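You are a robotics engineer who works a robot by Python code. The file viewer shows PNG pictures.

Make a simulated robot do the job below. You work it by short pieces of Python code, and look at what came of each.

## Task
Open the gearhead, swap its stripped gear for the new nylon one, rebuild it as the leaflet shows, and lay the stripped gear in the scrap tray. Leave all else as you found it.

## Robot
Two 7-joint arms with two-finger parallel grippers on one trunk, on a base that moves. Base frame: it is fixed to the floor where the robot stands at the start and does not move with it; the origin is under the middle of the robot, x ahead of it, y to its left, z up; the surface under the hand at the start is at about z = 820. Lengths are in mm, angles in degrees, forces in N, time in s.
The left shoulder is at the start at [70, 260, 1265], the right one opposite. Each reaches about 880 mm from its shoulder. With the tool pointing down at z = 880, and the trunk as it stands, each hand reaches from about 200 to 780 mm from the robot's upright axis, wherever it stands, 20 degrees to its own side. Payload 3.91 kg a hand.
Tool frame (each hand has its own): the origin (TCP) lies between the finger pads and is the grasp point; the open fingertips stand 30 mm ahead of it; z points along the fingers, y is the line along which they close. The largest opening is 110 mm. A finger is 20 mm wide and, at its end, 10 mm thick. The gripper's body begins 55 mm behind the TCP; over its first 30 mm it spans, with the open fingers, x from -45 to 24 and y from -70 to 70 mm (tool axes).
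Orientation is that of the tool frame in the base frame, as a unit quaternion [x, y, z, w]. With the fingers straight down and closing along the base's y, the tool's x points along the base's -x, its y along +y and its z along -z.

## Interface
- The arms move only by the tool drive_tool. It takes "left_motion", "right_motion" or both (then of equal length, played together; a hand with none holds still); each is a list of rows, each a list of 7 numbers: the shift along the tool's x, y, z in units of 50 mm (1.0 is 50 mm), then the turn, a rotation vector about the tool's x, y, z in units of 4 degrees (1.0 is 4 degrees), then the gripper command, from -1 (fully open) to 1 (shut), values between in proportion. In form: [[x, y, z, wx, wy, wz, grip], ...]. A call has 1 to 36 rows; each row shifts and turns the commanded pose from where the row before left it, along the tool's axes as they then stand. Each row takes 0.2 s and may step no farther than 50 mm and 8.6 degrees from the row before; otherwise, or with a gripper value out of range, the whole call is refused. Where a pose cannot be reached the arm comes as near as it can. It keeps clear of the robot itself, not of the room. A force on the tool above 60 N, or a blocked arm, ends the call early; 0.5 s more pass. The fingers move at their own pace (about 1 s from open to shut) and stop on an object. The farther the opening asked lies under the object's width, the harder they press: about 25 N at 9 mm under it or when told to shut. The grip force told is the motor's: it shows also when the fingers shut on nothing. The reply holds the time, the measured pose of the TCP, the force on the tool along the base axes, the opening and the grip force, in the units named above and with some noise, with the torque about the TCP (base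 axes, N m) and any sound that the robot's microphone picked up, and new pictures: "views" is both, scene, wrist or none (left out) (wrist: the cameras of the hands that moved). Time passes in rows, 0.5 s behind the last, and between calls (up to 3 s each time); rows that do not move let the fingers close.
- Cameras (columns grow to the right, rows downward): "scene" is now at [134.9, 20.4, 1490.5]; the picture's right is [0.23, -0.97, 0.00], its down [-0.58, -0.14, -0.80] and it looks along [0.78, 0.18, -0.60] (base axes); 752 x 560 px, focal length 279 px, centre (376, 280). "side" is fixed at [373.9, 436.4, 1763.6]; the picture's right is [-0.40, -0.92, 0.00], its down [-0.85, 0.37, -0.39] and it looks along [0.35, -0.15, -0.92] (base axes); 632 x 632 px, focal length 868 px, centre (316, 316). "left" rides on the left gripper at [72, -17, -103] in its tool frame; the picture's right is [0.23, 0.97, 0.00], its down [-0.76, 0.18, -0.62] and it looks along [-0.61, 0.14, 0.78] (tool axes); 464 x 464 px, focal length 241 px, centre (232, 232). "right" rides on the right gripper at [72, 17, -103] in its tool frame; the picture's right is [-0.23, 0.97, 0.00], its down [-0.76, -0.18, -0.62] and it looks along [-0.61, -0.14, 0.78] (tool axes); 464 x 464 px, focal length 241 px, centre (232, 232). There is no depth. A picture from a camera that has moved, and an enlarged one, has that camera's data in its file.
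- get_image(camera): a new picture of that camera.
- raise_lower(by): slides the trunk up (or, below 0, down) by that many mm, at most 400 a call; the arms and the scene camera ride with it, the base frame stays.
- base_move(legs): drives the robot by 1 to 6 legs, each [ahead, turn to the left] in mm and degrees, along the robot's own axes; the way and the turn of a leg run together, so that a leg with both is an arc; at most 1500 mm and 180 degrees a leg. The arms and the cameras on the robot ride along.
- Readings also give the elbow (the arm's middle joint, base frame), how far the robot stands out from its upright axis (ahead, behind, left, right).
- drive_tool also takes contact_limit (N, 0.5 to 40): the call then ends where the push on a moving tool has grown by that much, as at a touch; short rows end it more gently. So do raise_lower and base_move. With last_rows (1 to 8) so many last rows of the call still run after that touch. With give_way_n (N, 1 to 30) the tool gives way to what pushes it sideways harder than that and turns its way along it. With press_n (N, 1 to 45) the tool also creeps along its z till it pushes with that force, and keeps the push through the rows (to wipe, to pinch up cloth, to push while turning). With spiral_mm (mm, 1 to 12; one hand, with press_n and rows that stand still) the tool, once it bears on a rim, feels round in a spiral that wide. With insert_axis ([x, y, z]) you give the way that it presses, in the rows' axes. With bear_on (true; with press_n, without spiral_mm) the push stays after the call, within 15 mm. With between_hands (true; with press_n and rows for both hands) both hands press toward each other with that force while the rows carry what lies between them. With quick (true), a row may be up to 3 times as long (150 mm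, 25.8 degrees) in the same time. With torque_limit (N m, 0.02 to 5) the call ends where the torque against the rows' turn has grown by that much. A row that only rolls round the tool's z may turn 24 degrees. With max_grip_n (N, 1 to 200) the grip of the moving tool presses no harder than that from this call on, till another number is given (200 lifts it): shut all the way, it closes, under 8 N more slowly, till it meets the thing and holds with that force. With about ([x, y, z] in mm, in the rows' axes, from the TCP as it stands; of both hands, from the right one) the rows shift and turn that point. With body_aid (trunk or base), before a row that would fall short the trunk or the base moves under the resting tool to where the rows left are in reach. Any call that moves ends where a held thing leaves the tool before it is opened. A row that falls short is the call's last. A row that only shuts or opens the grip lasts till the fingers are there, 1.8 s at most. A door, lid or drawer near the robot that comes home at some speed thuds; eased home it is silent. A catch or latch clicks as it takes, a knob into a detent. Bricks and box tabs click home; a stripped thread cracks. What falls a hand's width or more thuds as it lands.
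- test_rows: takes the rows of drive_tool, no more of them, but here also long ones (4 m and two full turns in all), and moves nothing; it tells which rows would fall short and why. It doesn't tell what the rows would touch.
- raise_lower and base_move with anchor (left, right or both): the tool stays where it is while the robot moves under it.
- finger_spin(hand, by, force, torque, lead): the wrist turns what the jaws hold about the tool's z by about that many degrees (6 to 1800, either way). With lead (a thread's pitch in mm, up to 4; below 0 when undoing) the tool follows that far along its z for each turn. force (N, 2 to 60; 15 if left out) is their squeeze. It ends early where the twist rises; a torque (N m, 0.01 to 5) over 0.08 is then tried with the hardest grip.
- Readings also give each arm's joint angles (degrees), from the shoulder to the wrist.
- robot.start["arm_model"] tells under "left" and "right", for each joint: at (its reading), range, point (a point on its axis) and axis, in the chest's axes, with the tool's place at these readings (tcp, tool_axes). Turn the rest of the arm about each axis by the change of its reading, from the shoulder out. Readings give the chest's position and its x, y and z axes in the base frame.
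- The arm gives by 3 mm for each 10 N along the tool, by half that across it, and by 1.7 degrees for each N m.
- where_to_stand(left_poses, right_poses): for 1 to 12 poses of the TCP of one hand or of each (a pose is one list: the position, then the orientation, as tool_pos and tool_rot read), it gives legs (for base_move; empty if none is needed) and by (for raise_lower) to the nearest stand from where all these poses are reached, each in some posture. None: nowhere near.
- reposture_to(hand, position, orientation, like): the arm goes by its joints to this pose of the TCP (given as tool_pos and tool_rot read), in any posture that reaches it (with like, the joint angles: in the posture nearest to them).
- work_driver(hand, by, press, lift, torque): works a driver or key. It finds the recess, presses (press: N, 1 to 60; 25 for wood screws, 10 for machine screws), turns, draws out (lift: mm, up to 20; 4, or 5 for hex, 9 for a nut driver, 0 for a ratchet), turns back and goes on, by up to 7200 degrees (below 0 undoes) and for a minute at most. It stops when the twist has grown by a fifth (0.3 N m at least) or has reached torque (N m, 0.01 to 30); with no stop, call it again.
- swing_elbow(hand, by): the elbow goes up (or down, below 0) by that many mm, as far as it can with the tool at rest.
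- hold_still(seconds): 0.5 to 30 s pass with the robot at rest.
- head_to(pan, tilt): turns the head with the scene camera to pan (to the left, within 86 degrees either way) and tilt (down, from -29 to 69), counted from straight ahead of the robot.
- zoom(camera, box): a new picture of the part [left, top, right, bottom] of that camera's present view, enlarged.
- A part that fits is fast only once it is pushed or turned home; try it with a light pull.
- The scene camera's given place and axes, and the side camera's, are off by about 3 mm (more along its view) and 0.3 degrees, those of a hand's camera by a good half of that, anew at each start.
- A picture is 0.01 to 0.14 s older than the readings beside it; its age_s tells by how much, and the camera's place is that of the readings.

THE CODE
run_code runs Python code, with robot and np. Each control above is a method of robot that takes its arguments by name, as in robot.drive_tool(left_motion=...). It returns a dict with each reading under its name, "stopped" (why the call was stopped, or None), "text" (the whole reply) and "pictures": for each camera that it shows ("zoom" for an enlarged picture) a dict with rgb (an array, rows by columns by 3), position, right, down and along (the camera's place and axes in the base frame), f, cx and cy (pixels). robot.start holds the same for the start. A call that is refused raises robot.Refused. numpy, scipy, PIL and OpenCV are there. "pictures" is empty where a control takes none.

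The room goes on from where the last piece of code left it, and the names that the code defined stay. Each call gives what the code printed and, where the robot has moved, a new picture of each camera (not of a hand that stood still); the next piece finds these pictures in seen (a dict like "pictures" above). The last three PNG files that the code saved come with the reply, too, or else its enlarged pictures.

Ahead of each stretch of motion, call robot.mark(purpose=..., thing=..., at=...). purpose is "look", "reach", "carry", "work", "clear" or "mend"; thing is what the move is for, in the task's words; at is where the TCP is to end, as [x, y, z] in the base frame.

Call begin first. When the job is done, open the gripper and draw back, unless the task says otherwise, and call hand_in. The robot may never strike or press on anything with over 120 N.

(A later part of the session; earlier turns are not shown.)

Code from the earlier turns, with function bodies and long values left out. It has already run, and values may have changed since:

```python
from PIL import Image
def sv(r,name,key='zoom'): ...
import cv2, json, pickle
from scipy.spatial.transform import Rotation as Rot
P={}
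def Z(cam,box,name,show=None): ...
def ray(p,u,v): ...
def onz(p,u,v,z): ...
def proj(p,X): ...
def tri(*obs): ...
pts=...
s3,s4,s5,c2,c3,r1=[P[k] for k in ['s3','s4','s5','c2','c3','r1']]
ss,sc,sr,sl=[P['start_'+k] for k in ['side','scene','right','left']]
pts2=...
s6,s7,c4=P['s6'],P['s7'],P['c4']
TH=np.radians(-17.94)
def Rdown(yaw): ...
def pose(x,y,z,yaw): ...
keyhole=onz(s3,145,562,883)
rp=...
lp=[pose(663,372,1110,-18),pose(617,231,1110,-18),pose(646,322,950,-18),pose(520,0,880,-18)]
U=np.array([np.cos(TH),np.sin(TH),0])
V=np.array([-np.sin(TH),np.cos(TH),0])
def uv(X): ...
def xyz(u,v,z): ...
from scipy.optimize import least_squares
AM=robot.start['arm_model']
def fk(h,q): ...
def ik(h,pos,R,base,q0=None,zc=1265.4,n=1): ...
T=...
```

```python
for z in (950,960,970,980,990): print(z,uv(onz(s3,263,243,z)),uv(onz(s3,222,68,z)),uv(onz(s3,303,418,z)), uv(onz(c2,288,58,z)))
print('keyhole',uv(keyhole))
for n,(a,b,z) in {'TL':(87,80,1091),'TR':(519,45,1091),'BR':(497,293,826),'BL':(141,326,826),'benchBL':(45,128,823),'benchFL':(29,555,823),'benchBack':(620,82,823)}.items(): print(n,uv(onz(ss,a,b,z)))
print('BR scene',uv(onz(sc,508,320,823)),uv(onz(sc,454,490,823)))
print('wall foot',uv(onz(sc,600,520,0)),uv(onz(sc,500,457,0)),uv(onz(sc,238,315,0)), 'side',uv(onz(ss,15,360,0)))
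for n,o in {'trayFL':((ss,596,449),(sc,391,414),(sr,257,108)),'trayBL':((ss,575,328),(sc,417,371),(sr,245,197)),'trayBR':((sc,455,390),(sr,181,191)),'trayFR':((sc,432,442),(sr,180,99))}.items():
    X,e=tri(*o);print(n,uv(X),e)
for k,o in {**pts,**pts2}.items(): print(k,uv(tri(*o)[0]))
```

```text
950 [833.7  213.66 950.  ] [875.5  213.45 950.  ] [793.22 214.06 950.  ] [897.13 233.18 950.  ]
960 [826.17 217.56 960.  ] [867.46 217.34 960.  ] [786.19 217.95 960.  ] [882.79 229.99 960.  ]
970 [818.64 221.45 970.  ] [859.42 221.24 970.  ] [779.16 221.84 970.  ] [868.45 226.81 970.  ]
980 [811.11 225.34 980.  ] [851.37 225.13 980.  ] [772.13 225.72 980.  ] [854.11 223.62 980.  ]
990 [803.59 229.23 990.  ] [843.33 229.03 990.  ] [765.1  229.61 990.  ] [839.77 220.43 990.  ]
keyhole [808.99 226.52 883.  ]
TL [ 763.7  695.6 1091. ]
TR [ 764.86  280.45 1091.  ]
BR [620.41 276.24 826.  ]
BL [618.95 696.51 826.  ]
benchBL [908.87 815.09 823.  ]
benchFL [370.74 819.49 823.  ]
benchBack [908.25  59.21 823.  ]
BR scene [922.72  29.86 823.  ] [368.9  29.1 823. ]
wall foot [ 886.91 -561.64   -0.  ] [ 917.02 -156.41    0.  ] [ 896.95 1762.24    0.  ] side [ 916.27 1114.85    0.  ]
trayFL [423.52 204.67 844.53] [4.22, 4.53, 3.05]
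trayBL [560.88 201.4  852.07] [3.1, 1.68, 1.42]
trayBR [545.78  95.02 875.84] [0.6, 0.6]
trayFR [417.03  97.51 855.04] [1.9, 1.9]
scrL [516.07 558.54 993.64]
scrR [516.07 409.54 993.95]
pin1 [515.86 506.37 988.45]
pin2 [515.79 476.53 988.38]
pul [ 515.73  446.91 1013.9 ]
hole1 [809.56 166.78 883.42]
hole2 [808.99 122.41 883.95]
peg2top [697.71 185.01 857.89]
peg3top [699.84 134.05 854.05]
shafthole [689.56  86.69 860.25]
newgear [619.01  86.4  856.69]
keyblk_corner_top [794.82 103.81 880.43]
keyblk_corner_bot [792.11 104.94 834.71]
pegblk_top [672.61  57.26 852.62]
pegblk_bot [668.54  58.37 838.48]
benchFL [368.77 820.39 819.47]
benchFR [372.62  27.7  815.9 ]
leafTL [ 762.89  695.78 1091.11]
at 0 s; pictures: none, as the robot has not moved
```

```python
YB=np.degrees(TH)
def Rb_(yaw): return Rdown(yaw+YB)   # yaw in bench frame
def rodr(a,t):
    K=np.array([[0,-a[2],a[1]],[a[2],0,-a[0]],[-a[1],a[0],0]]);return np.eye(3)+np.sin(t)*K+(1-np.cos(t))*K@K
AX={h:np.array(AM[h]['axis'])/np.linalg.norm(AM[h]['axis'],axis=1)[:,None] for h in AM};PT={h:np.array(AM[h]['point']) for h in AM}
def fk(h,q):
    m=AM[h];R=np.eye(3);t=np.zeros(3);pts=[]
    for i in range(7):
        p=PT[h][i];pts.append(R@p+t);Ri=rodr(AX[h][i],np.radians(q[i]-m['at'][i]))
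        t=t+R@(p-Ri@p);R=R@Ri
    return R@np.array(m['tcp'])+t,R@np.array(m['tool_axes']).T,pts
TB={'scrL':(516,558,1110,-90),'scrLlow':(516,558,1015,-90),'scrR':(516,410,1110,-90),'key':(809,226,975,0),'keyup':(809,226,1080,0),'hole2':(809,122,920,-90),'shaft':(690,87,910,-90),'new':(619,86,865,-90),'cov':(425,305,855,-90),'hou':(480,300,880,0)}
for bu,bv,bh in [(140,300,22),(140,330,15),(140,360,10),(140,400,0),(110,380,20)]:
    b=xyz(bu,bv,0);base=(b[0],b[1],bh+YB);print((bu,bv,bh),np.round(base))
    for k,p in TB.items():
        out=[]
        for q7 in ([-60] if p[3] else [-160,160]):
            q,e,el=ik('right',xyz(*p[:3]),Rb_(p[3]),base,q0=[100,20,-110,90,-60,10,q7]);out+= [q.round(),round(e,1)]
        print('  ',k,*out)
    for k,p in {'pin1':(516,506,985,90),'tray':(490,160,880,45)}.items():
        q,e,el=ik('left',xyz(*p[:3]),Rb_(p[3]),base,n=4);print('   L',k,q.round(),round(e,1))
```

```text
(140, 300, 22) [226. 242.   4.]
   scrL [ 121.  -15. -109.   87.  -63.   31.  -53.] 0.0
   scrLlow [ 107.  -16. -111.   86.  -66.   18.  -55.] 0.0
   scrR [ 124.    5. -109.  121.  -59.   22.  -41.] 0.0
   key [ 115.   22. -147.   95.  -43.   16. -172.] 53.4 [ 100.   33. -116.   81.  -71.   12.  160.] 0.0
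   keyup [ 127.   23. -147.   98.  -46.   25. -172.] 54.4 [ 115.   31. -124.   83.  -72.   23.  162.] 0.0
   hole2 [  95.   45. -118.   83.  -66.    6. -119.] 0.0
   shaft [  95.   58. -118.  113.  -67.   -7. -105.] 0.0
   new [  83.   60. -114.  123.  -66.  -19.  -98.] 0.0
   cov [  84.   -1. -126.  134.  -67.  -28.  -28.] 0.0
   hou [  89.    9. -123.  132.  -65.  -22. -130.] 0.0 [ 44.  36. -68. 118. -84. -31. 172.] 126.9
   L pin1 [ 96.  -9. 147. 144.  84. -41. 172.] 270.9
   L tray [  18.  -23.  -77.   90.   27. -113.   77.] 64.0
(140, 330, 15) [235. 271.  -3.]
   scrL [ 121.  -19. -107.   87.  -64.   31.  -57.] 0.0
   scrLlow [ 107.  -20. -109.   85.  -67.   18.  -59.] 0.0
   scrR [ 124.    2. -108.  120.  -59.   22.  -47.] 0.0
   key [ 114.   15. -147.   91.  -40.   18. -172.] 66.6 [  99.   24. -117.   73.  -70.   15.  154.] 0.0
   keyup [ 126.   16. -147.   94.  -42.   27. -172.] 66.5 [ 113.   23. -124.   76.  -72.   27.  156.] 0.0
   hole2 [  94.   36. -119.   75.  -66.   10. -125.] 0.0
   shaft [  95.   51. -117.  107.  -66.   -4. -111.] 0.0
   new [  85.   54. -115.  118.  -65.  -16. -104.] 0.0
   cov [  84.   -1. -125.  133.  -67.  -28.  -35.] 0.0
   hou [  90.    8. -122.  130.  -65.  -21. -137.] 0.0 [ 52.  32. -77. 116. -84. -27. 172.] 113.2
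   L pin1 [  63.   21. -117.  142.   84. -115.  117.] 130.6
   L tray [  64.  -23.  -90.   80.  -84.  -26. -141.] 86.3
(140, 360, 10) [244. 299.  -8.]
   scrL [ 122.  -19. -106.   89.  -63.   30.  -59.] 0.0
   scrLlow [ 107.  -21. -108.   87.  -67.   17.  -61.] 0.0
   scrR [ 124.    1. -107.  120.  -59.   22.  -50.] 0.0
   key [ 114.   11. -147.   89.  -39.   19. -172.] 80.1 [  99.   19. -118.   67.  -70.   17.  149.] 0.0
   keyup [ 126.   12. -147.   92.  -39.   28. -172.] 79.2 [ 112.   18. -125.   70.  -71.   29.  150.] 0.0
   hole2 [  94.   30. -120.   68.  -65.   13. -131.] 0.0
   shaft [  95.   47. -117.  102.  -66.   -2. -117.] 0.0
   new [  86.   52. -115.  113.  -65.  -13. -111.] 0.0
   cov [  84.    0. -125.  133.  -66.  -28.  -41.] 0.0
   hou [  90.    9. -122.  130.  -65.  -20. -143.] 0.0 [ 57.  30. -81. 116. -84. -24. 172.] 100.3
   L pin1 [-66. 147.  60. 135. -52.   2. -92.] 122.4
   L tray [  21.  -23.  -74.   88.   31. -112.   83.] 67.1
(140, 400, 0) [256. 337. -18.]
   scrL [115. -23. -95.  85. -76.  24. -70.] 1.3
   scrLlow [ 96. -23. -93.  84. -84.   6. -73.] 6.6
   scrR [ 124.   -2. -106.  117.  -59.   23.  -59.] 0.0
   key [ 113.    2. -147.   83.  -35.   22. -172.] 102.2 [  97.    5. -123.   48.  -70.   26.  136.] 0.0
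   keyup [ 124.    3. -147.   85.  -34.   32. -172.] 98.5 [ 109.    3. -129.   52.  -71.   38.  138.] 0.0
   hole2 [  92.   14. -125.   48.  -64.   24. -141.] 0.0
   shaft [  94.   36. -118.   90.  -65.    3. -126.] 0.0
   new [  87.   42. -115.  103.  -64.   -8. -120.] 0.0
   cov [  85.    1. -124.  130.  -66.  -26.  -55.] 0.0
   hou [  90.    7. -121.  126.  -63.  -17. -155.] 0.0 [ 65.  23. -89. 114. -84. -20. 172.] 73.9
   L pin1 [ 107.   11. -116.  129.  -62.   -1.  -66.] 0.0
   L tray [  25.  -23.  -71.   85.   36. -114.   85.] 59.8
(110, 380, 20) [222. 328.   2.]
   scrL [ 122.   -5. -111.  101.  -61.   27.  -53.] 0.0
   scrLlow [ 109.   -6. -113.  100.  -62.   15.  -54.] 0.0
   scrR [ 125.   15. -111.  129.  -60.   20.  -48.] 0.0
   key [ 115.   26. -147.   96.  -46.   12. -172.] 98.6 [ 101.   36. -119.   73.  -70.   15.  148.] 0.0
   keyup [ 128.   27. -147.  100.  -49.   20. -172.] 100.5 [ 115.   34. -128.   76.  -73.   26.  149.] 0.0
   hole2 [  95.   47. -120.   71.  -66.   11. -134.] 0.0
   shaft [  95.   64. -117.  103.  -68.   -3. -122.] 0.0
   new [  82.   69. -110.  114.  -65.  -14. -117.] 0.0
   cov [  83.   14. -128.  139.  -66.  -34.  -39.] 0.0
   hou [  89.   24. -123.  136.  -66.  -25. -143.] 0.0 [ 48.  46. -71. 124. -84. -26. 172.] 94.8
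   L pin1 [ 105.   -6. -113.  104.  -63.    9.  -91.] 0.0
   L tray [  15.  -23.  -76.   88.   14. -102.   89.] 127.9
at 0 s; pictures: none, as the robot has not moved
```

```python
def mosaic(ps,name,cols=2):
    ims=[p['rgb'] if isinstance(p,dict) else p for p in ps]
    while len(ims)%cols: ims.append(np.zeros_like(ims[0]))
    Image.fromarray(np.vstack([np.hstack(ims[i:i+cols]) for i in range(0,len(ims),cols)])).save(name)
def Zq(cam,box,name=None):
    p=robot.zoom(camera=cam,box=[float(b) for b in box])['pictures']['zoom']
    if name: P[name]=p
    return p
mosaic([Zq('side',[100,95,205,200],'L1'),Zq('side',[255,80,360,185],'L3')],'a.png')
mosaic([Zq('side',[115,175,220,280],'L6'),Zq('side',[410,65,515,170],'L5')],'b.png')
mosaic([Zq('side',[190,165,295,270],'L7'),Zq('side',[125,235,230,340],'L11')],'c.png')
for bu,bv,bh in [(136,328,21),(136,345,18)]:
    b=xyz(bu,bv,0);base=(b[0],b[1],bh+YB);print((bu,bv,bh),np.round(base))
    for k,p in TB.items():
        yaw=90 if p[3] else (0 if k!='hou' else 180)
        q,e,el=ik('right',xyz(*p[:3]),Rb_(yaw),base,q0=[100,20,-110,90,-60,10,100]);print('  ',k,q.round(),round(e,1))
    for yaw in (90,45,0,-45,-90):
        for q0 in ([105,-6,-113,104,-63,9,-91 if yaw>=0 else 90],[-50,140,40,100,-63,9,138]):
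            q,e,el=ik('left',xyz(516,506,985),Rb_(yaw),base,q0=q0);print('   L',yaw,q.round(),round(e,1),el.round())
```

```text
(136, 328, 21) [230. 270.   3.]
   scrL [ 121.  -12. -108.   93.  -63.   29.  128.] 0.0
   scrLlow [ 108.  -13. -110.   92.  -65.   16.  127.] 0.0
   scrR [ 124.    8. -108.  125.  -60.   21.  138.] 0.0
   key [ 100.   34. -117.   80.  -70.   12.  157.] 0.0
   keyup [ 116.   32. -125.   83.  -72.   24.  159.] 0.0
   hole2 [  95.   46. -118.   81.  -67.    7.   56.] 0.0
   shaft [  95.   61. -117.  111.  -68.   -6.   70.] 0.0
   new [  83.   63. -113.  122.  -66.  -18.   76.] 0.0
   cov [  84.    2. -128.  137.  -66.  -31.  151.] 0.0
   hou [  89.   13. -124.  135.  -65.  -24.   48.] 0.0
   L 90 [ 106.    1. -115.  112.  -62.    6.  -92.] 0.0 [ 654.  533. 1358.]
   L 90 [-66. 147.  64.  86. -81.  43. 172.] 366.3 [ 585.  732. 1388.]
   L 45 [ 108.    1. -117.  112.  -59.    7. -136.] 0.0 [ 652.  529. 1366.]
   L 45 [-66. 147.  48. 120. -37.   7. 172.] 223.6 [ 586.  736. 1381.]
   L 0 [ 127.  -16. -146.  114.  -18.   12. -172.] 0.0 [ 595.  428. 1460.]
   L 0 [-66. 147.  62. 132. -49.   3. 165.] 159.7 [ 586.  733. 1387.]
   L -45 [ 106.    1. -114.  112.  -62.    6.  133.] 0.0 [ 655.  534. 1356.]
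   L -45 [-66. 147.  62. 132. -49.   3. 120.] 159.7 [ 586.  733. 1387.]
   L -90 [ 106.    1. -115.  112.  -62.    6.   88.] 0.0 [ 654.  533. 1358.]
   L -90 [-66. 147.  62. 132. -49.   3.  75.] 159.6 [ 586.  733. 1387.]
(136, 345, 18) [236. 286.   0.]
   scrL [ 121.  -13. -108.   94.  -63.   29.  127.] 0.0
   scrLlow [ 108.  -14. -110.   93.  -65.   16.  125.] 0.0
   scrR [ 124.    7. -108.  125.  -59.   21.  136.] 0.0
   key [ 100.   31. -118.   77.  -70.   13.  154.] 0.0
   keyup [ 115.   29. -125.   80.  -72.   25.  156.] 0.0
   hole2 [  94.   43. -118.   77.  -66.    8.   53.] 0.0
   shaft [  95.   58. -117.  109.  -67.   -5.   67.] 0.0
   new [  83.   61. -113.  119.  -66.  -16.   73.] 0.0
   cov [  84.    3. -128.  137.  -66.  -31.  147.] 0.0
   hou [  89.   13. -123.  134.  -65.  -23.   45.] 0.0
   L 90 [ 106.    2. -115.  114.  -62.    5.  -88.] 0.0 [ 673.  531. 1359.]
   L 90 [-66. 147.  63.  84. -84.  45. 172.] 372.5 [ 614.  729. 1388.]
   L 45 [ 107.    2. -115.  115.  -61.    5. -132.] 0.0 [ 672.  530. 1361.]
   L 45 [-66. 147.  44. 121. -33.   5. 172.] 230.5 [ 615.  734. 1379.]
   L 0 [ 121.   -8. -136.  116.  -34.    9. -172.] 0.0 [ 635.  471. 1437.]
   L 0 [-66. 147.  62. 133. -50.   3. 169.] 155.0 [ 614.  730. 1387.]
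   L -45 [ 106.    2. -114.  114.  -63.    5.  137.] 0.0 [ 674.  532. 1356.]
   L -45 [-66. 147.  62. 133. -50.   3. 124.] 154.9 [ 614.  730. 1387.]
   L -90 [ 106.    2. -115.  115.  -62.    5.   92.] 0.0 [ 673.  531. 1359.]
   L -90 [-66. 147.  62. 133. -50.   3.  79.] 154.9 [ 614.  730. 1387.]
at 0 s; pictures: a.png, b.png, c.png
```

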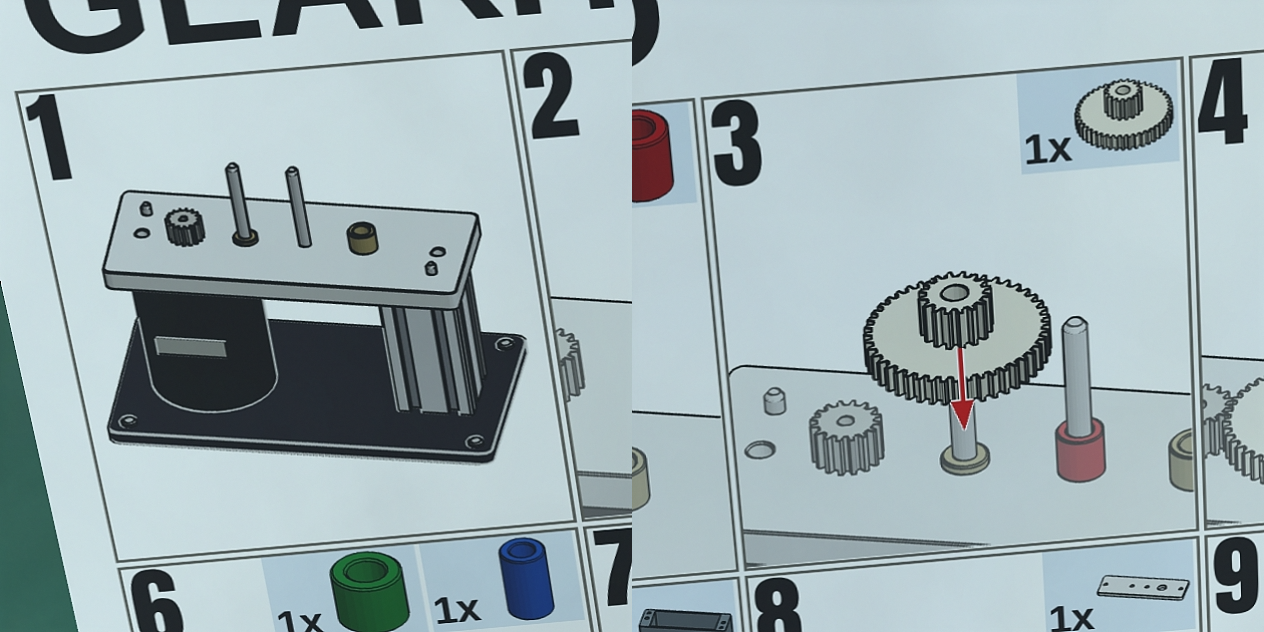

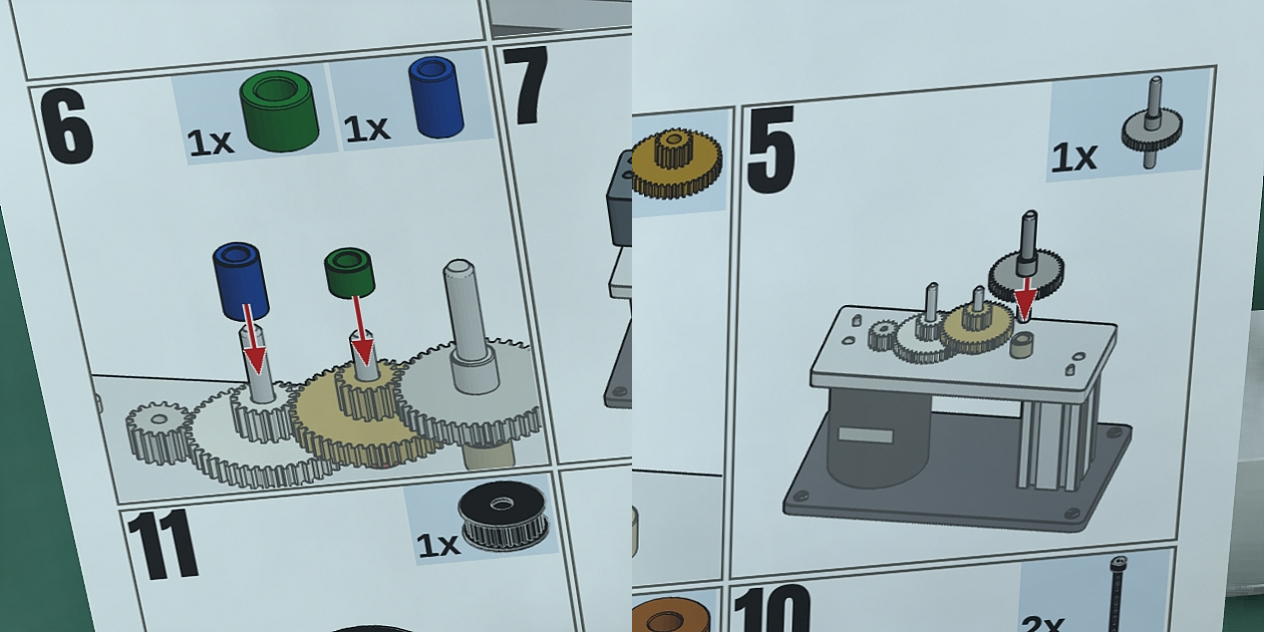

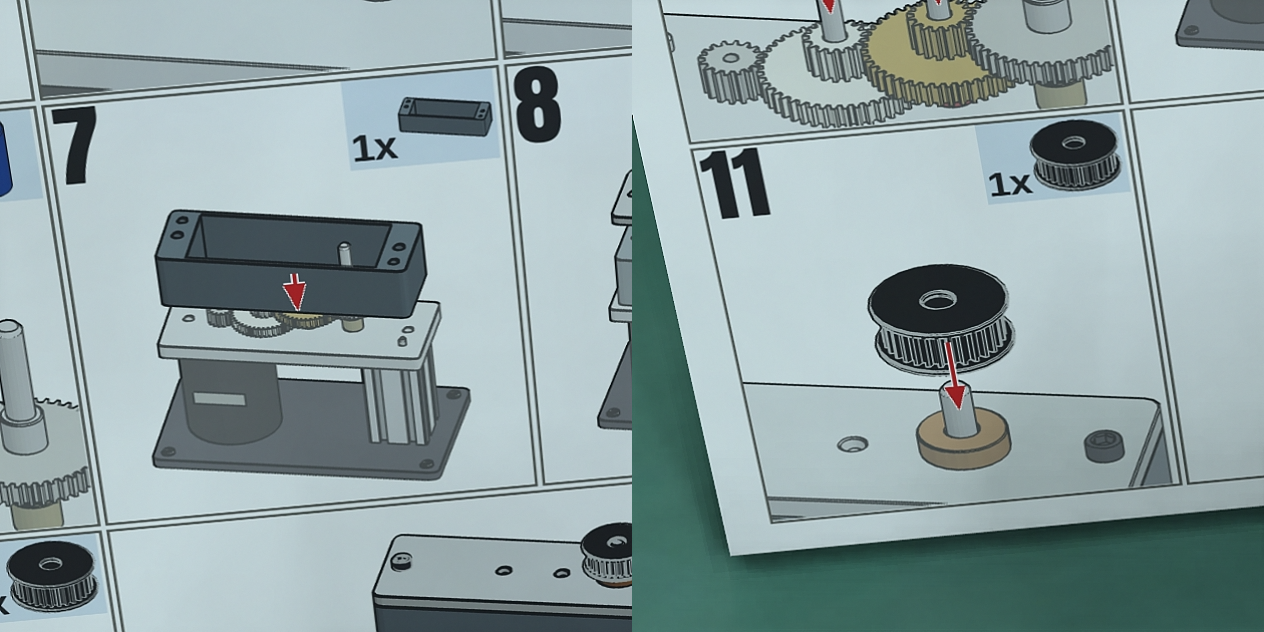

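```python
robot.mark(purpose='reach',thing='gearhead',at=[691,316,1116])
r=robot.base_move(legs=[[0,50.5],[371,0],[0,-50.5]]);print(r['text']);LAST=r
```

```text
clock: 7.1
left_tool_pos: [664.9, 755.1, 1142.5]
left_tool_rot: [-0.01, 1.0, 0.0, 0.0]
left_force: [0.4, -0.9, -0.3]
left_moment: [-0.02, 0.0, -0.02]
left_width: 109.9
left_grip_force: 0.0
left_joint angles: [-27.9, 131.5, 22.1, 113.3, -63.0, 27.7, 138.3]
left_elbow: [439.5, 831.7, 1479.2]
right_tool_pos: [691.0, 328.7, 1115.4]
right_tool_rot: [-0.011, 1.0, 0.0, 0.0]
right_force: [0.5, 0.7, -0.4]
right_moment: [-0.01, -0.01, 0.01]
right_width: 109.7
right_grip_force: 0.1
right_joint angles: [115.1, -3.6, -100.8, 95.7, -75.0, 23.8, -170.0]
right_elbow: [650.9, 91.8, 1420.3]
trunk travel left (down, up): [-775.0, 165.0]
robot x, y, heading: [234.2, 290.6, 1.2]
stands out: [502.0, 284.0, 620.0, 323.0]
chest position: [236.8, 291.2, 1265.8]
chest axes: [[0.9998, 0.0203, 0.0], [-0.0203, 0.9998, -0.0006], [0.0, 0.0006, 1.0]]
head pan, tilt: [13.3, 36.8]
at 7 s; pictures: scene, right, left, side
```

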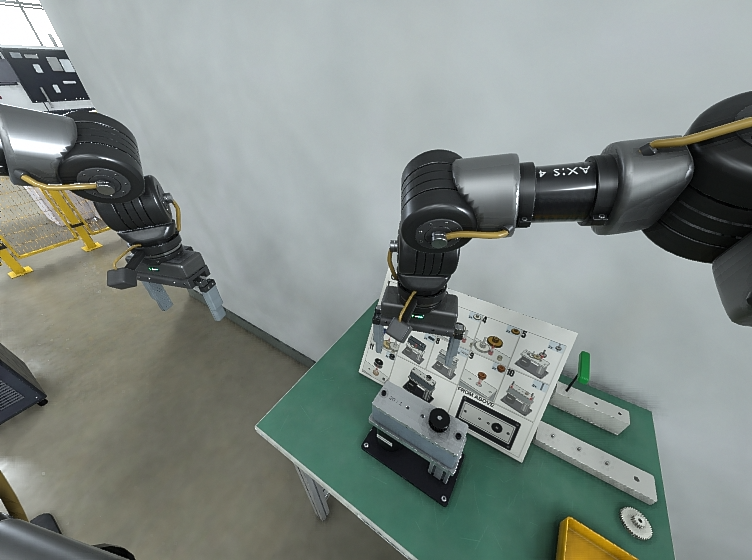

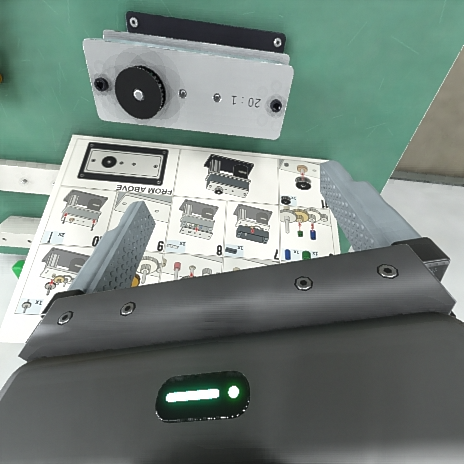

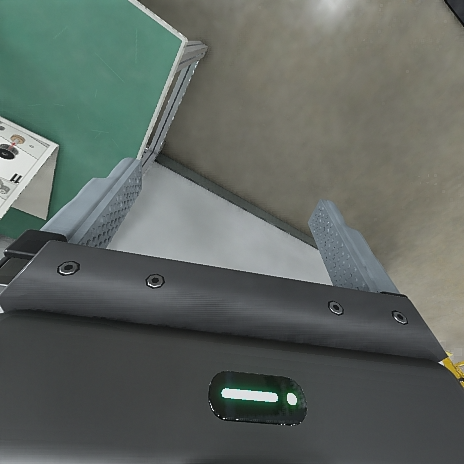

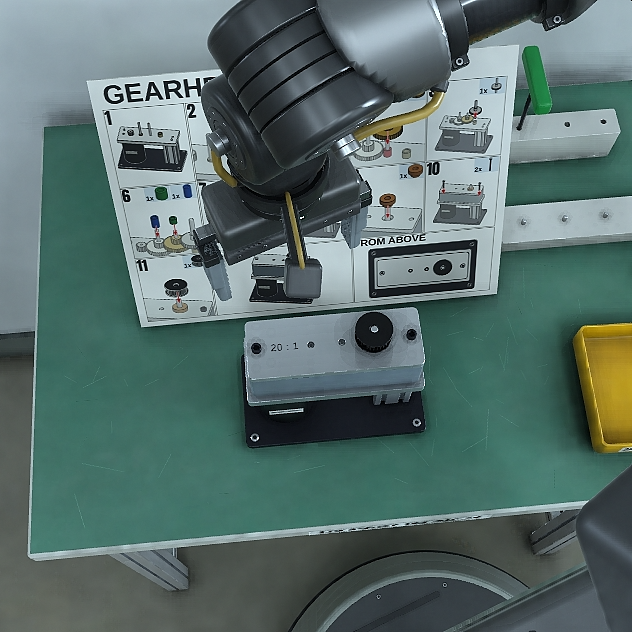

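```python
for k,p in seen.items(): P['b_'+k]=p; print(k,p['position'])
Z('scene',[360,375,485,468],'d1');Z('scene',[535,345,660,438],'d2');Z('scene',[535,415,660,548],'d3')
```

```text
scene [ 369.5  313.7 1490.5]
right [ 617.9  344.5 1219. ]
left [ 593.3  738.3 1245.9]
side [ 373.9  436.4 1763.6]
at 7 s; pictures: d1.png, d2.png, d3.png
```

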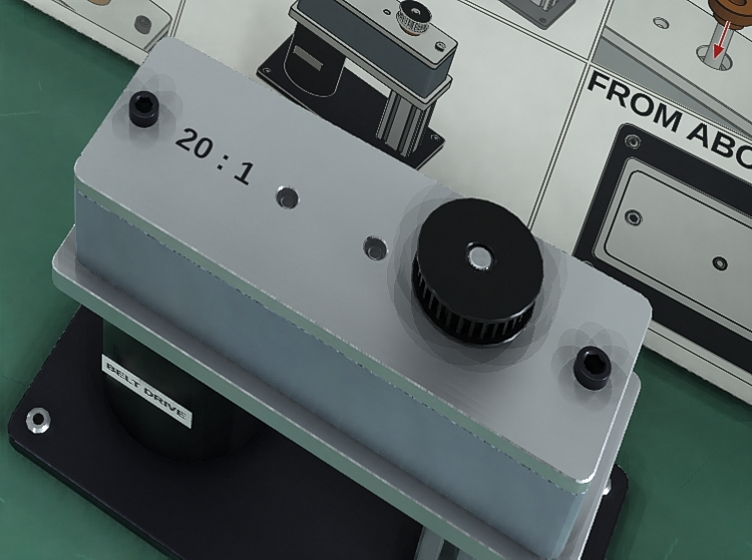

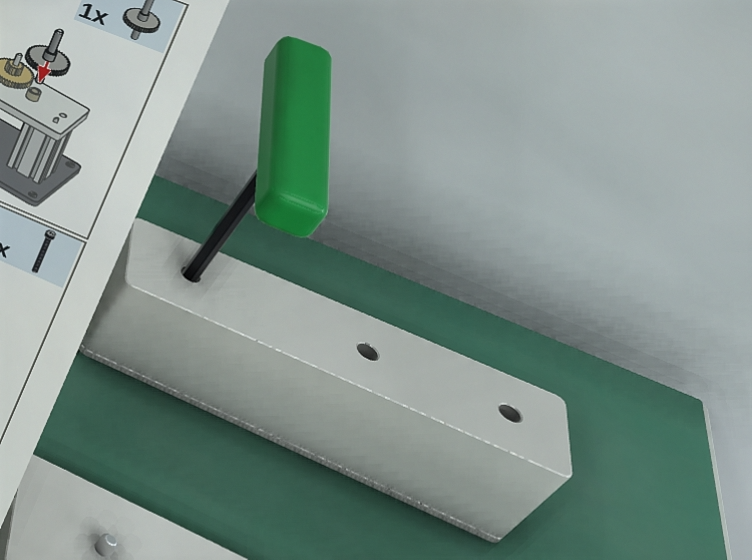

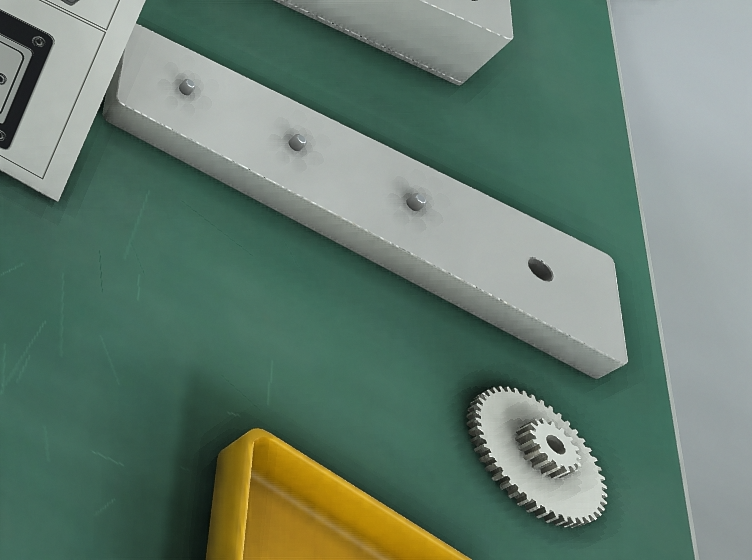

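```python
mosaic([Zq('right',[85,52,172,139],'r2'),Zq('right',[170,50,292,172],'r3')],'a.png')
mosaic([Zq('right',[95,190,173,268],'rf1'),Zq('right',[305,150,383,228],'rf2')],'b.png')
mosaic([Zq('side',[170,210,275,315],'sf1'),Zq('side',[295,160,400,265],'sf2')],'c.png')
```

```text
at 7 s; pictures: a.png, b.png, c.png
```

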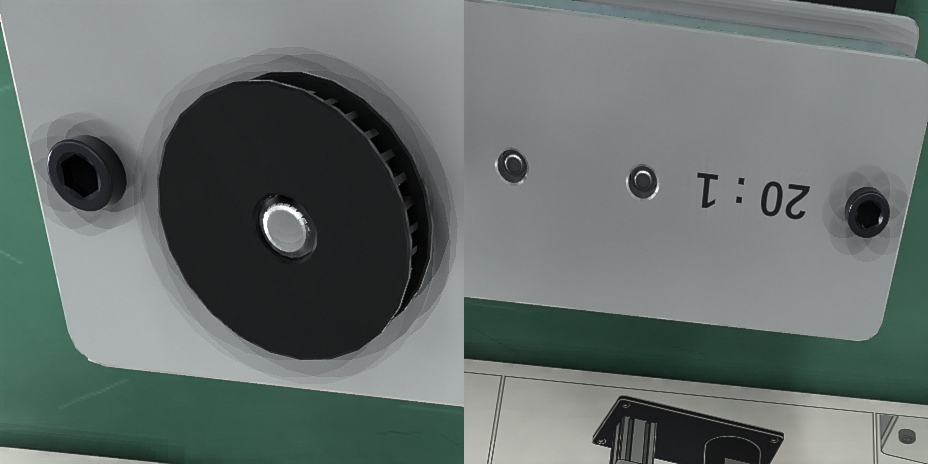

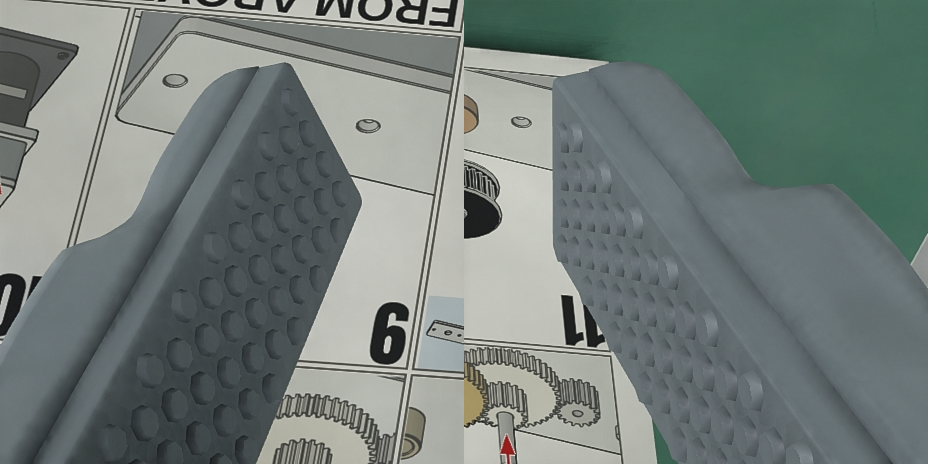

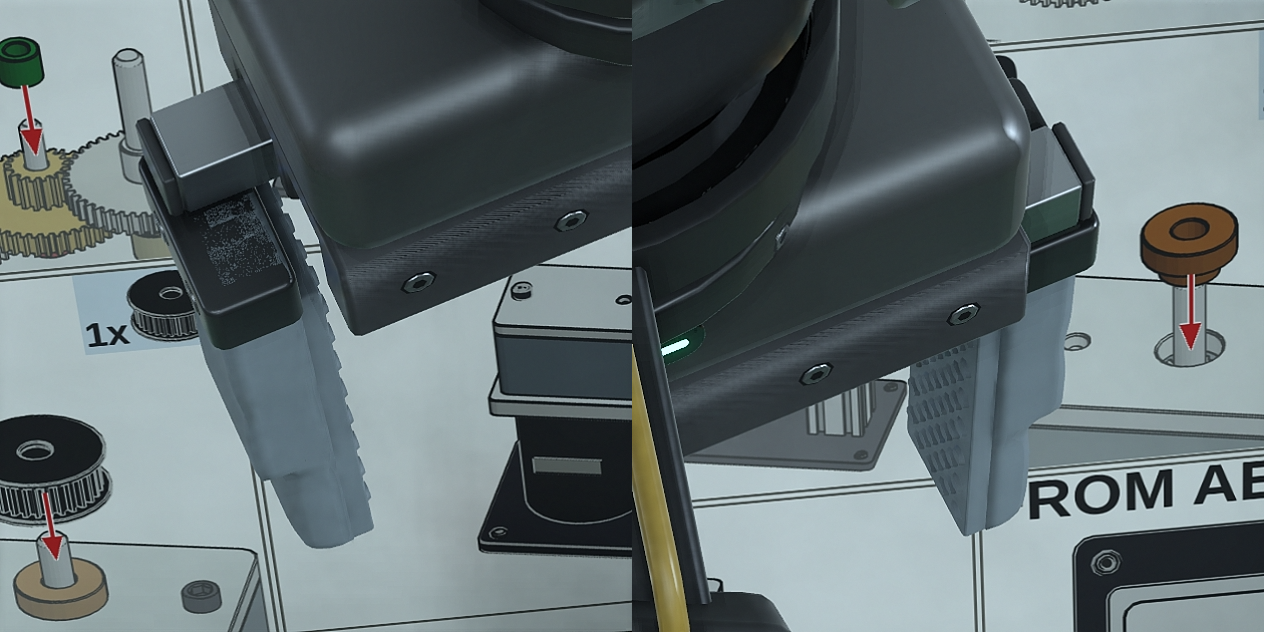

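```python
rows=[]
for i in range(6):
    r=robot.hold_still(seconds=0.5); p=Zq('right',[85,52,172,139])
    g=cv2.cvtColor(p['rgb'],cv2.COLOR_RGB2GRAY).astype(np.float32)
    sh=cv2.phaseCorrelate(cv2.cvtColor(P['r2']['rgb'],cv2.COLOR_RGB2GRAY).astype(np.float32),g)[0]
    print(r['right_tool_pos'],r['right_tool_rot'],p['position'],p['right'].tolist(),np.round(sh,2),r['robot x, y, heading'],r['chest position'],r['right_force'])
LAST=r
```

```text
[691.2, 328.9, 1115.4] [-0.011, 1.0, 0.0, 0.0] [ 618.1  344.6 1219. ] [0.2056, 0.9787, -0.0006] [-0.74 -1.72] [234.3, 290.6, 1.2] [237.0, 291.0, 1265.8] [0.4, 0.1, 0.2]
[691.2, 328.8, 1115.4] [-0.011, 1.0, 0.0, 0.0] [ 618.1  344.5 1219. ] [0.2055, 0.9787, -0.0004] [-0.44 -2.03] [234.2, 290.6, 1.2] [237.0, 290.8, 1265.8] [-0.3, 0.2, -1.0]
[691.3, 328.7, 1115.4] [-0.011, 1.0, 0.0, 0.0] [ 618.1  344.4 1219. ] [0.2056, 0.9787, -0.0004] [-0.02 -1.96] [234.2, 290.6, 1.2] [237.0, 290.8, 1265.8] [-0.2, 0.7, 0.1]
[691.3, 328.6, 1115.4] [-0.011, 1.0, 0.0, 0.0] [ 618.1  344.4 1219. ] [0.2057, 0.9786, -0.0004] [ 0.08 -1.97] [234.2, 290.6, 1.2] [237.0, 290.8, 1265.8] [0.5, -0.6, -0.3]
[691.3, 328.7, 1115.4] [-0.011, 1.0, 0.0, 0.0] [ 618.1  344.4 1219. ] [0.2057, 0.9787, -0.0004] [-0.02 -1.95] [234.2, 290.6, 1.2] [237.0, 290.8, 1265.8] [-0.5, -0.4, 0.0]
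[691.2, 328.7, 1115.4] [-0.011, 1.0, 0.0, 0.0] [ 618.1  344.4 1219. ] [0.2056, 0.9787, -0.0004] [-0.11 -1.84] [234.2, 290.6, 1.2] [237.0, 290.8, 1265.8] [0.0, 0.0, -0.2]
at 10 s; pictures: scene, side, 057_zoom.png, 059_zoom.png, 061_zoom.png
```

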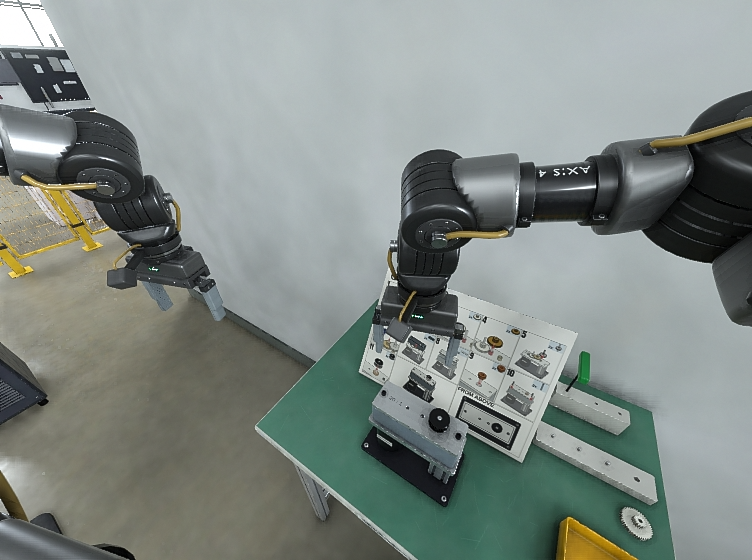

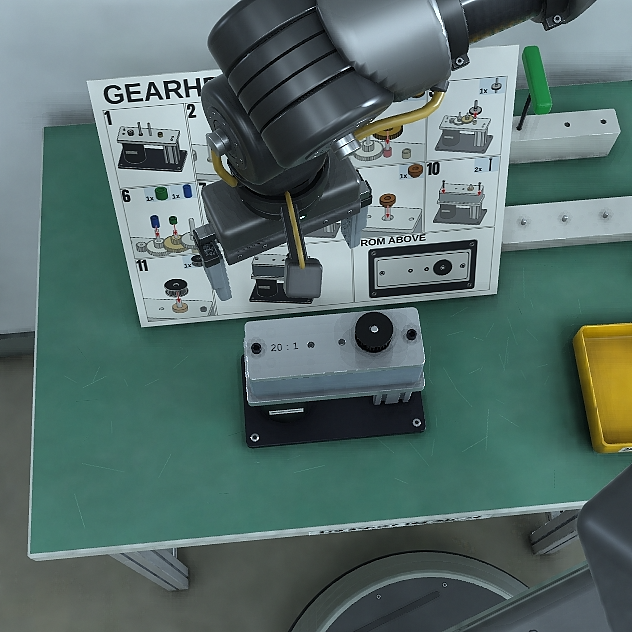

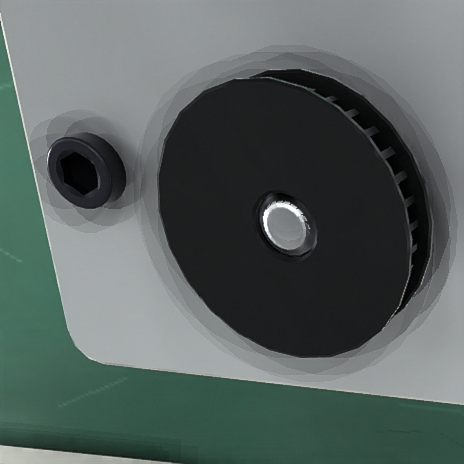

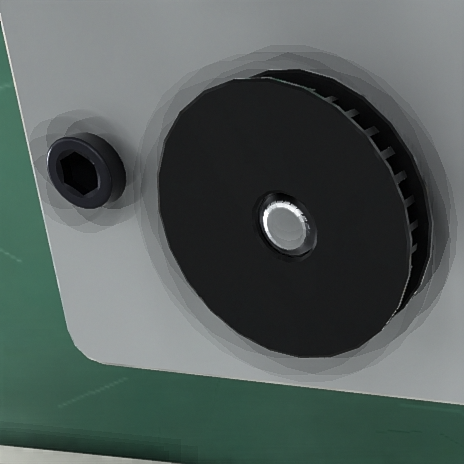

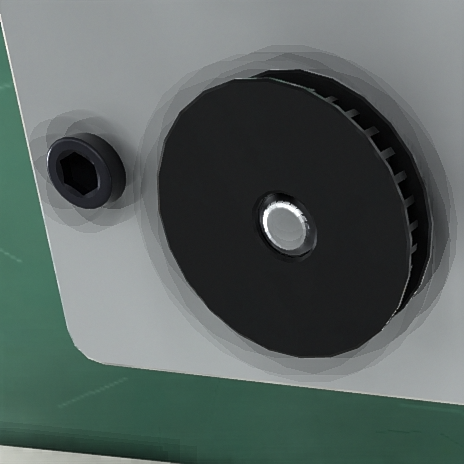

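```python
mosaic([Zq('right',[58,273,136,351],'rb1'),Zq('right',[292,225,400,333],'rb2')],'a.png')
mosaic([Zq('right',[100,0,178,78],'r4'),Zq('right',[235,5,313,83],'r5')],'b.png')
Z('scene',[360,270,485,363],'d4','c')
```

```text
at 10 s; pictures: a.png, b.png, c.png
```

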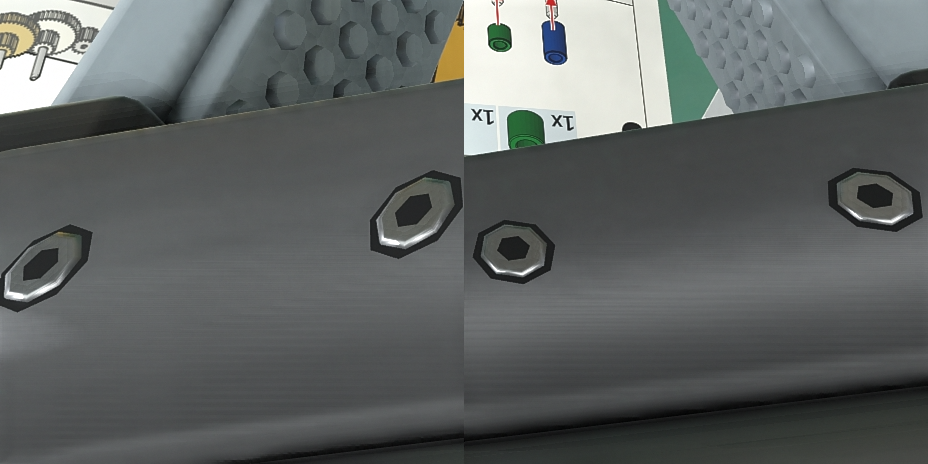

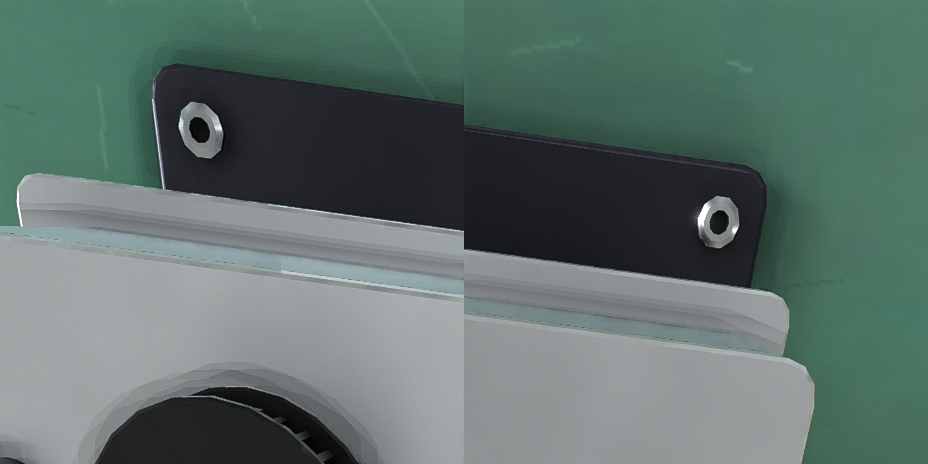

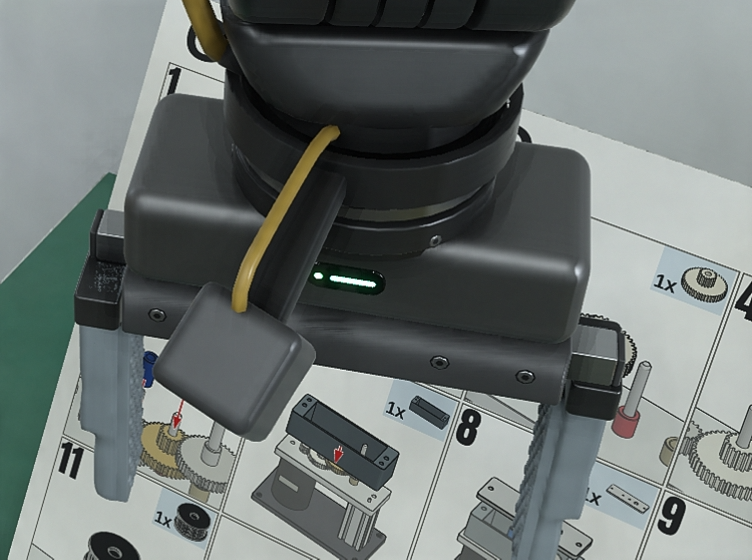

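```python
def CR(p):
    M=np.array([p['right'],p['down'],p['along']],float).T
    u_,_,vt=np.linalg.svd(M);return u_@vt
def mount(sign,az=13.2):
    a=np.radians(az)*sign
    pos=np.array([72.,17.*sign,-103.]);el=np.arcsin(0.782)
    al=np.array([-np.cos(a)*np.cos(el),-np.sin(a)*np.cos(el),np.sin(el)]);ri=np.array([-np.sin(a),np.cos(a),0])
    return pos,np.array([ri,np.cross(al,ri),al]).T
MOUNT={'right':mount(1),'left':mount(-1)}
def tool_from_cam(p,h='right'):
    mp,mR=MOUNT[h];R=CR(p)@mR.T
    return np.array(p['position'])-R@mp,R
for k,h in (('start_right','right'),('start_left','left'),('r4','right'),('b_left','left')):
    t,R=tool_from_cam(P[k],h);print(k,t,Rot.from_matrix(R).as_quat().round(4).tolist())
CAMOF={}
def camof(n):
    if n in CAMOF: return CAMOF[n]
    if n.startswith(('start_','b_')): return n.split('_')[1]
    return {'s':'side','c':'scene','d':'scene','r':'right','l':'left'}[n[0]]
OBS=[]  # (point, picture, u, v, sigma_px)
def ob(pt,*l,s=1.0):
    for n,u,v in l: OBS.append((pt,n,u,v,s))
ob('scrL',('s1',127,314),('c1',162.5,110),('d1',144,103),('r3',869-464,214))
ob('scrR',('s2',493,230),('c1',484.5,254),('d1',594,362),('r2',79,175))
ob('pin1',('s1',457,298),('c1',271,169),('d1',287.5,197),('r3',642-464,181.5))
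ob('pin2',('s2',72,282),('c1',334.5,198),('d1',375.5,247),('r3',512-464,166))
ob('shaft',('s2',267,206),('c1',392,173),('d1',480,258),('r2',285,230))
ob('boltL',('s6',119,419),('c4',93,183),('d1',38,419),('r5',719-464,222))
ob('boltR',('s7',522,404),('c4',488,400),('r4',200,129))
ob('hole1',('s4',243,177),('c2',336,282.5),('d2',367.5,351.5))
ob('hole2',('s4',461,160),('c2',421,313.5),('d2',510,413))
ob('keyhole',('s3',145,562),('d2',191,273),s=1.5)
ob('peg1',('s5',110,340),('d3',189,83),s=1.5)
ob('peg2',('s5',310,324),('c3',280,156),('r1',398,373),('d3',299,138),s=1.5)
ob('peg3',('s5',509,307),('r1',261,365),('d3',419,198),s=1.5)
ob('shafthole',('c3',506,263.5),('r1',125.5,342),('d3',540.5,269))
ob('newgear',('c3',453,400),('r1',116.5,175),('d3',556,444))
# tool-fixed screws: (sign, idx), picture, u,v, picture that gives tool pose
TOBS=[((-1,1),'rb1',41,264,'rb1'),((-1,0),'rb1',413.5,210,'rb1'),((1,0),'rb2',513-464,248.5,'rb2'),((1,1),'rb2',875-464,196,'rb2'),
((1,1),'sf1',419,282,'r2'),((1,0),'sf1',572,221,'r2'),((-1,0),'sf2',817-632,374,'r2'),((-1,1),'sf2',963-632,314,'r2'),
((1,1),'d4',157,316,'rb1'),((-1,0),'d4',439,363,'rb1'),((-1,1),'d4',525,377,'rb1'),
((-1,0),'c2',168,393,'r1'),((-1,1),'c2',254,408,'r1')]
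ERR={c:np.zeros(6) for c in('side','scene','right','left')}
def corr(p,e):
    R=CR(p);return np.array(p['position'])+R@e[:3],R@Rot.from_rotvec(np.radians(e[3:])).as_matrix()
def pj(p,e,X):
    o,R=corr(p,e);c=(np.asarray(X,float)-o)@R
    return np.stack([p['cx']+p['f']*c[...,0]/c[...,2],p['cy']+p['f']*c[...,1]/c[...,2]],-1)
PTS={}
def BA(verbose=True,ps=0.35):
    names=sorted({o[0] for o in OBS});cams=list(ERR)
    pics=sorted({tuple(np.round(P[o[1]]['position'],0))+(camof(o[1]),) for o in OBS if camof(o[1])!='side'})
    def pk(n): return tuple(np.round(P[n]['position'],0))+(camof(n),)
    X0=[PTS[n] if n in PTS else tri(*[(P[o[1]],o[2],o[3]) for o in OBS if o[0]==n])[0] for n in names]
    x0=np.r_[np.concatenate([ERR[c] for c in cams]),[24,-62,29,48],np.zeros(3*len(pics)),np.concatenate(X0)]
    def un(x): return {c:x[6*i:6*i+6] for i,c in enumerate(cams)},x[24:28],dict(zip(pics,x[28:28+3*len(pics)].reshape(-1,3))),dict(zip(names,x[28+3*len(pics):].reshape(-1,3)))
    def f(x):
        E,g,D,X=un(x);r=[]
        for pt,n,u,v,s in OBS: r+=list((pj(P[n],E[camof(n)],X[pt]-D.get(pk(n),0))-[u,v])/s)
        for (sg,i),n,u,v,tn in TOBS:
            t,R=tool_from_cam(P[tn]);r+=list((pj(P[n],E[camof(n)],t+R@[g[0],sg*g[2+i],g[1]])-[u,v])/(1.5 if camof(n)=='right' else 2.0))
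        for c in cams:
            k=1 if c in('side','scene') else .6
            r+=list(E[c]/(k*np.array([2.5,2.5,4,.25,.25,.25])))
        for d in D.values(): r+=list(d/ps)
        return np.array(r)
    s=least_squares(f,x0,loss='soft_l1',f_scale=2);E,g,D,X=un(s.x);ERR.update(E);PTS.update(X)
    res=f(s.x);C=np.sqrt(np.diag(np.linalg.inv(s.jac.T@s.jac)));Es,_,_,Xs=un(C)
    if verbose:
        for c in cams: print(c,E[c],'+-',Es[c])
        print('tool screws',g)
        for n in names: print(n,X[n],'uv',uv(X[n]),'+-',Xs[n])
        for k,d in D.items(): print('  dpos',np.array(k[:3]),k[3],d)
        for i,o in enumerate(OBS):
            if np.abs(res[2*i:2*i+2]).max()>1.5: print('  res',o[:2],res[2*i:2*i+2])
        print('tool res',res[2*len(OBS):2*len(OBS)+2*len(TOBS)].round(1))
BA()
```

```text
start_right [ 455.17   27.95 1116.09] [-0.0006, 1.0, -0.0006, -0.0002]
start_left [ 438.73  456.56 1143.61] [0.0008, 1.0, 0.0004, -0.0]
r4 [ 690.47  329.04 1116.  ] [-0.0116, 0.9999, -0.0002, -0.0]
b_left [ 665.04  756.34 1142.89] [-0.0091, 1.0, -0.0013, 0.0003]
side [-2.17 -0.77 -0.07  0.11 -0.11 -0.06] +- [1.18 1.41 1.98 0.1  0.09 0.06]
scene [-0.29  0.42  1.5  -0.16  0.11  0.05] +- [0.76 1.31 1.88 0.09 0.07 0.07]
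right [ 0.83 -0.55 -1.69 -0.02  0.18 -0.11] +- [0.4  1.21 1.9  0.1  0.09 0.05]
left [ 0. -0.  0.  0.  0.  0.] +- [1.5  1.5  2.4  0.15 0.15 0.15]
tool screws [ 20.52 -62.93  25.23  45.99]
boltL [631.1  402.59 827.49] uv [476.4  577.41 827.49] +- [1.8  0.47 2.13]
boltR [575.34 230.89 827.74] uv [476.24 396.88 827.74] +- [1.79 0.46 1.9 ]
hole1 [832.37 -95.15 870.94] uv [821.21 165.87 870.94] +- [2.03 0.86 2.16]
hole2 [ 818.09 -137.85  871.37] uv [820.77 120.84 871.37] +- [2.03 0.89 2.15]
keyhole [849.23 -36.32 874.1 ] uv [819.13 227.03 874.1 ] +- [2.85 1.95 3.97]
newgear [ 626.46 -113.34  839.14] uv [630.92  85.13 839.14] +- [1.99 0.72 2.04]
peg1 [744.77   7.   848.15] uv [706.4  236.06 848.15] +- [2.96 2.43 5.39]
peg2 [729.27 -40.6  847.78] uv [706.32 186.01 847.78] +- [1.98 0.78 2.12]
peg3 [714.05 -88.62 847.41] uv [706.63 135.63 847.41] +- [2.05 1.03 2.34]
pin1 [652.94 324.43 980.15] uv [521.26 509.77 980.15] +- [1.68 0.31 1.91]
pin2 [643.73 295.82 980.01] uv [521.31 479.72 980.01] +- [1.68 0.32 1.88]
scrL [669.33 374.55 985.66] uv [521.42 562.51 985.66] +- [1.7  0.33 1.96]
scrR [622.95 231.37 985.82] uv [521.4  412.   985.82] +- [1.67 0.33 1.81]
shaft [ 634.63  267.12 1005.57] uv [ 521.5   449.62 1005.57] +- [1.66 0.3  1.83]
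shafthole [ 697.92 -136.19  840.75] uv [705.93  85.41 840.75] +- [2.06 0.8  2.08]
  dpos [ 135.   20. 1490.] scene [-0.11 -0.27  0.  ]
  dpos [ 370.  314. 1490.] scene [ 0.11  0.34 -0.05]
  dpos [ 383.   45. 1219.] right [ 0.06  0.3  -0.03]
  dpos [ 618.  344. 1219.] right [-0.11 -0.17  0.01]
  res ('shaft', 's2') [ 0.19 -1.52]
  res ('shaft', 'r2') [ 0.53 -1.59]
tool res [ 0.1  0.  -0.1  0.1 -0.1 -0.   0.  -0.   0.3  0.3  0.  -0.1 -0.7 -0.  -0.1  0.1 -0.7 -0.5 -0.9 -0.5 -1.2 -0.4  1.9  0.8  1.7  0.5]
at 10 s; pictures: none, as the robot has not moved
```

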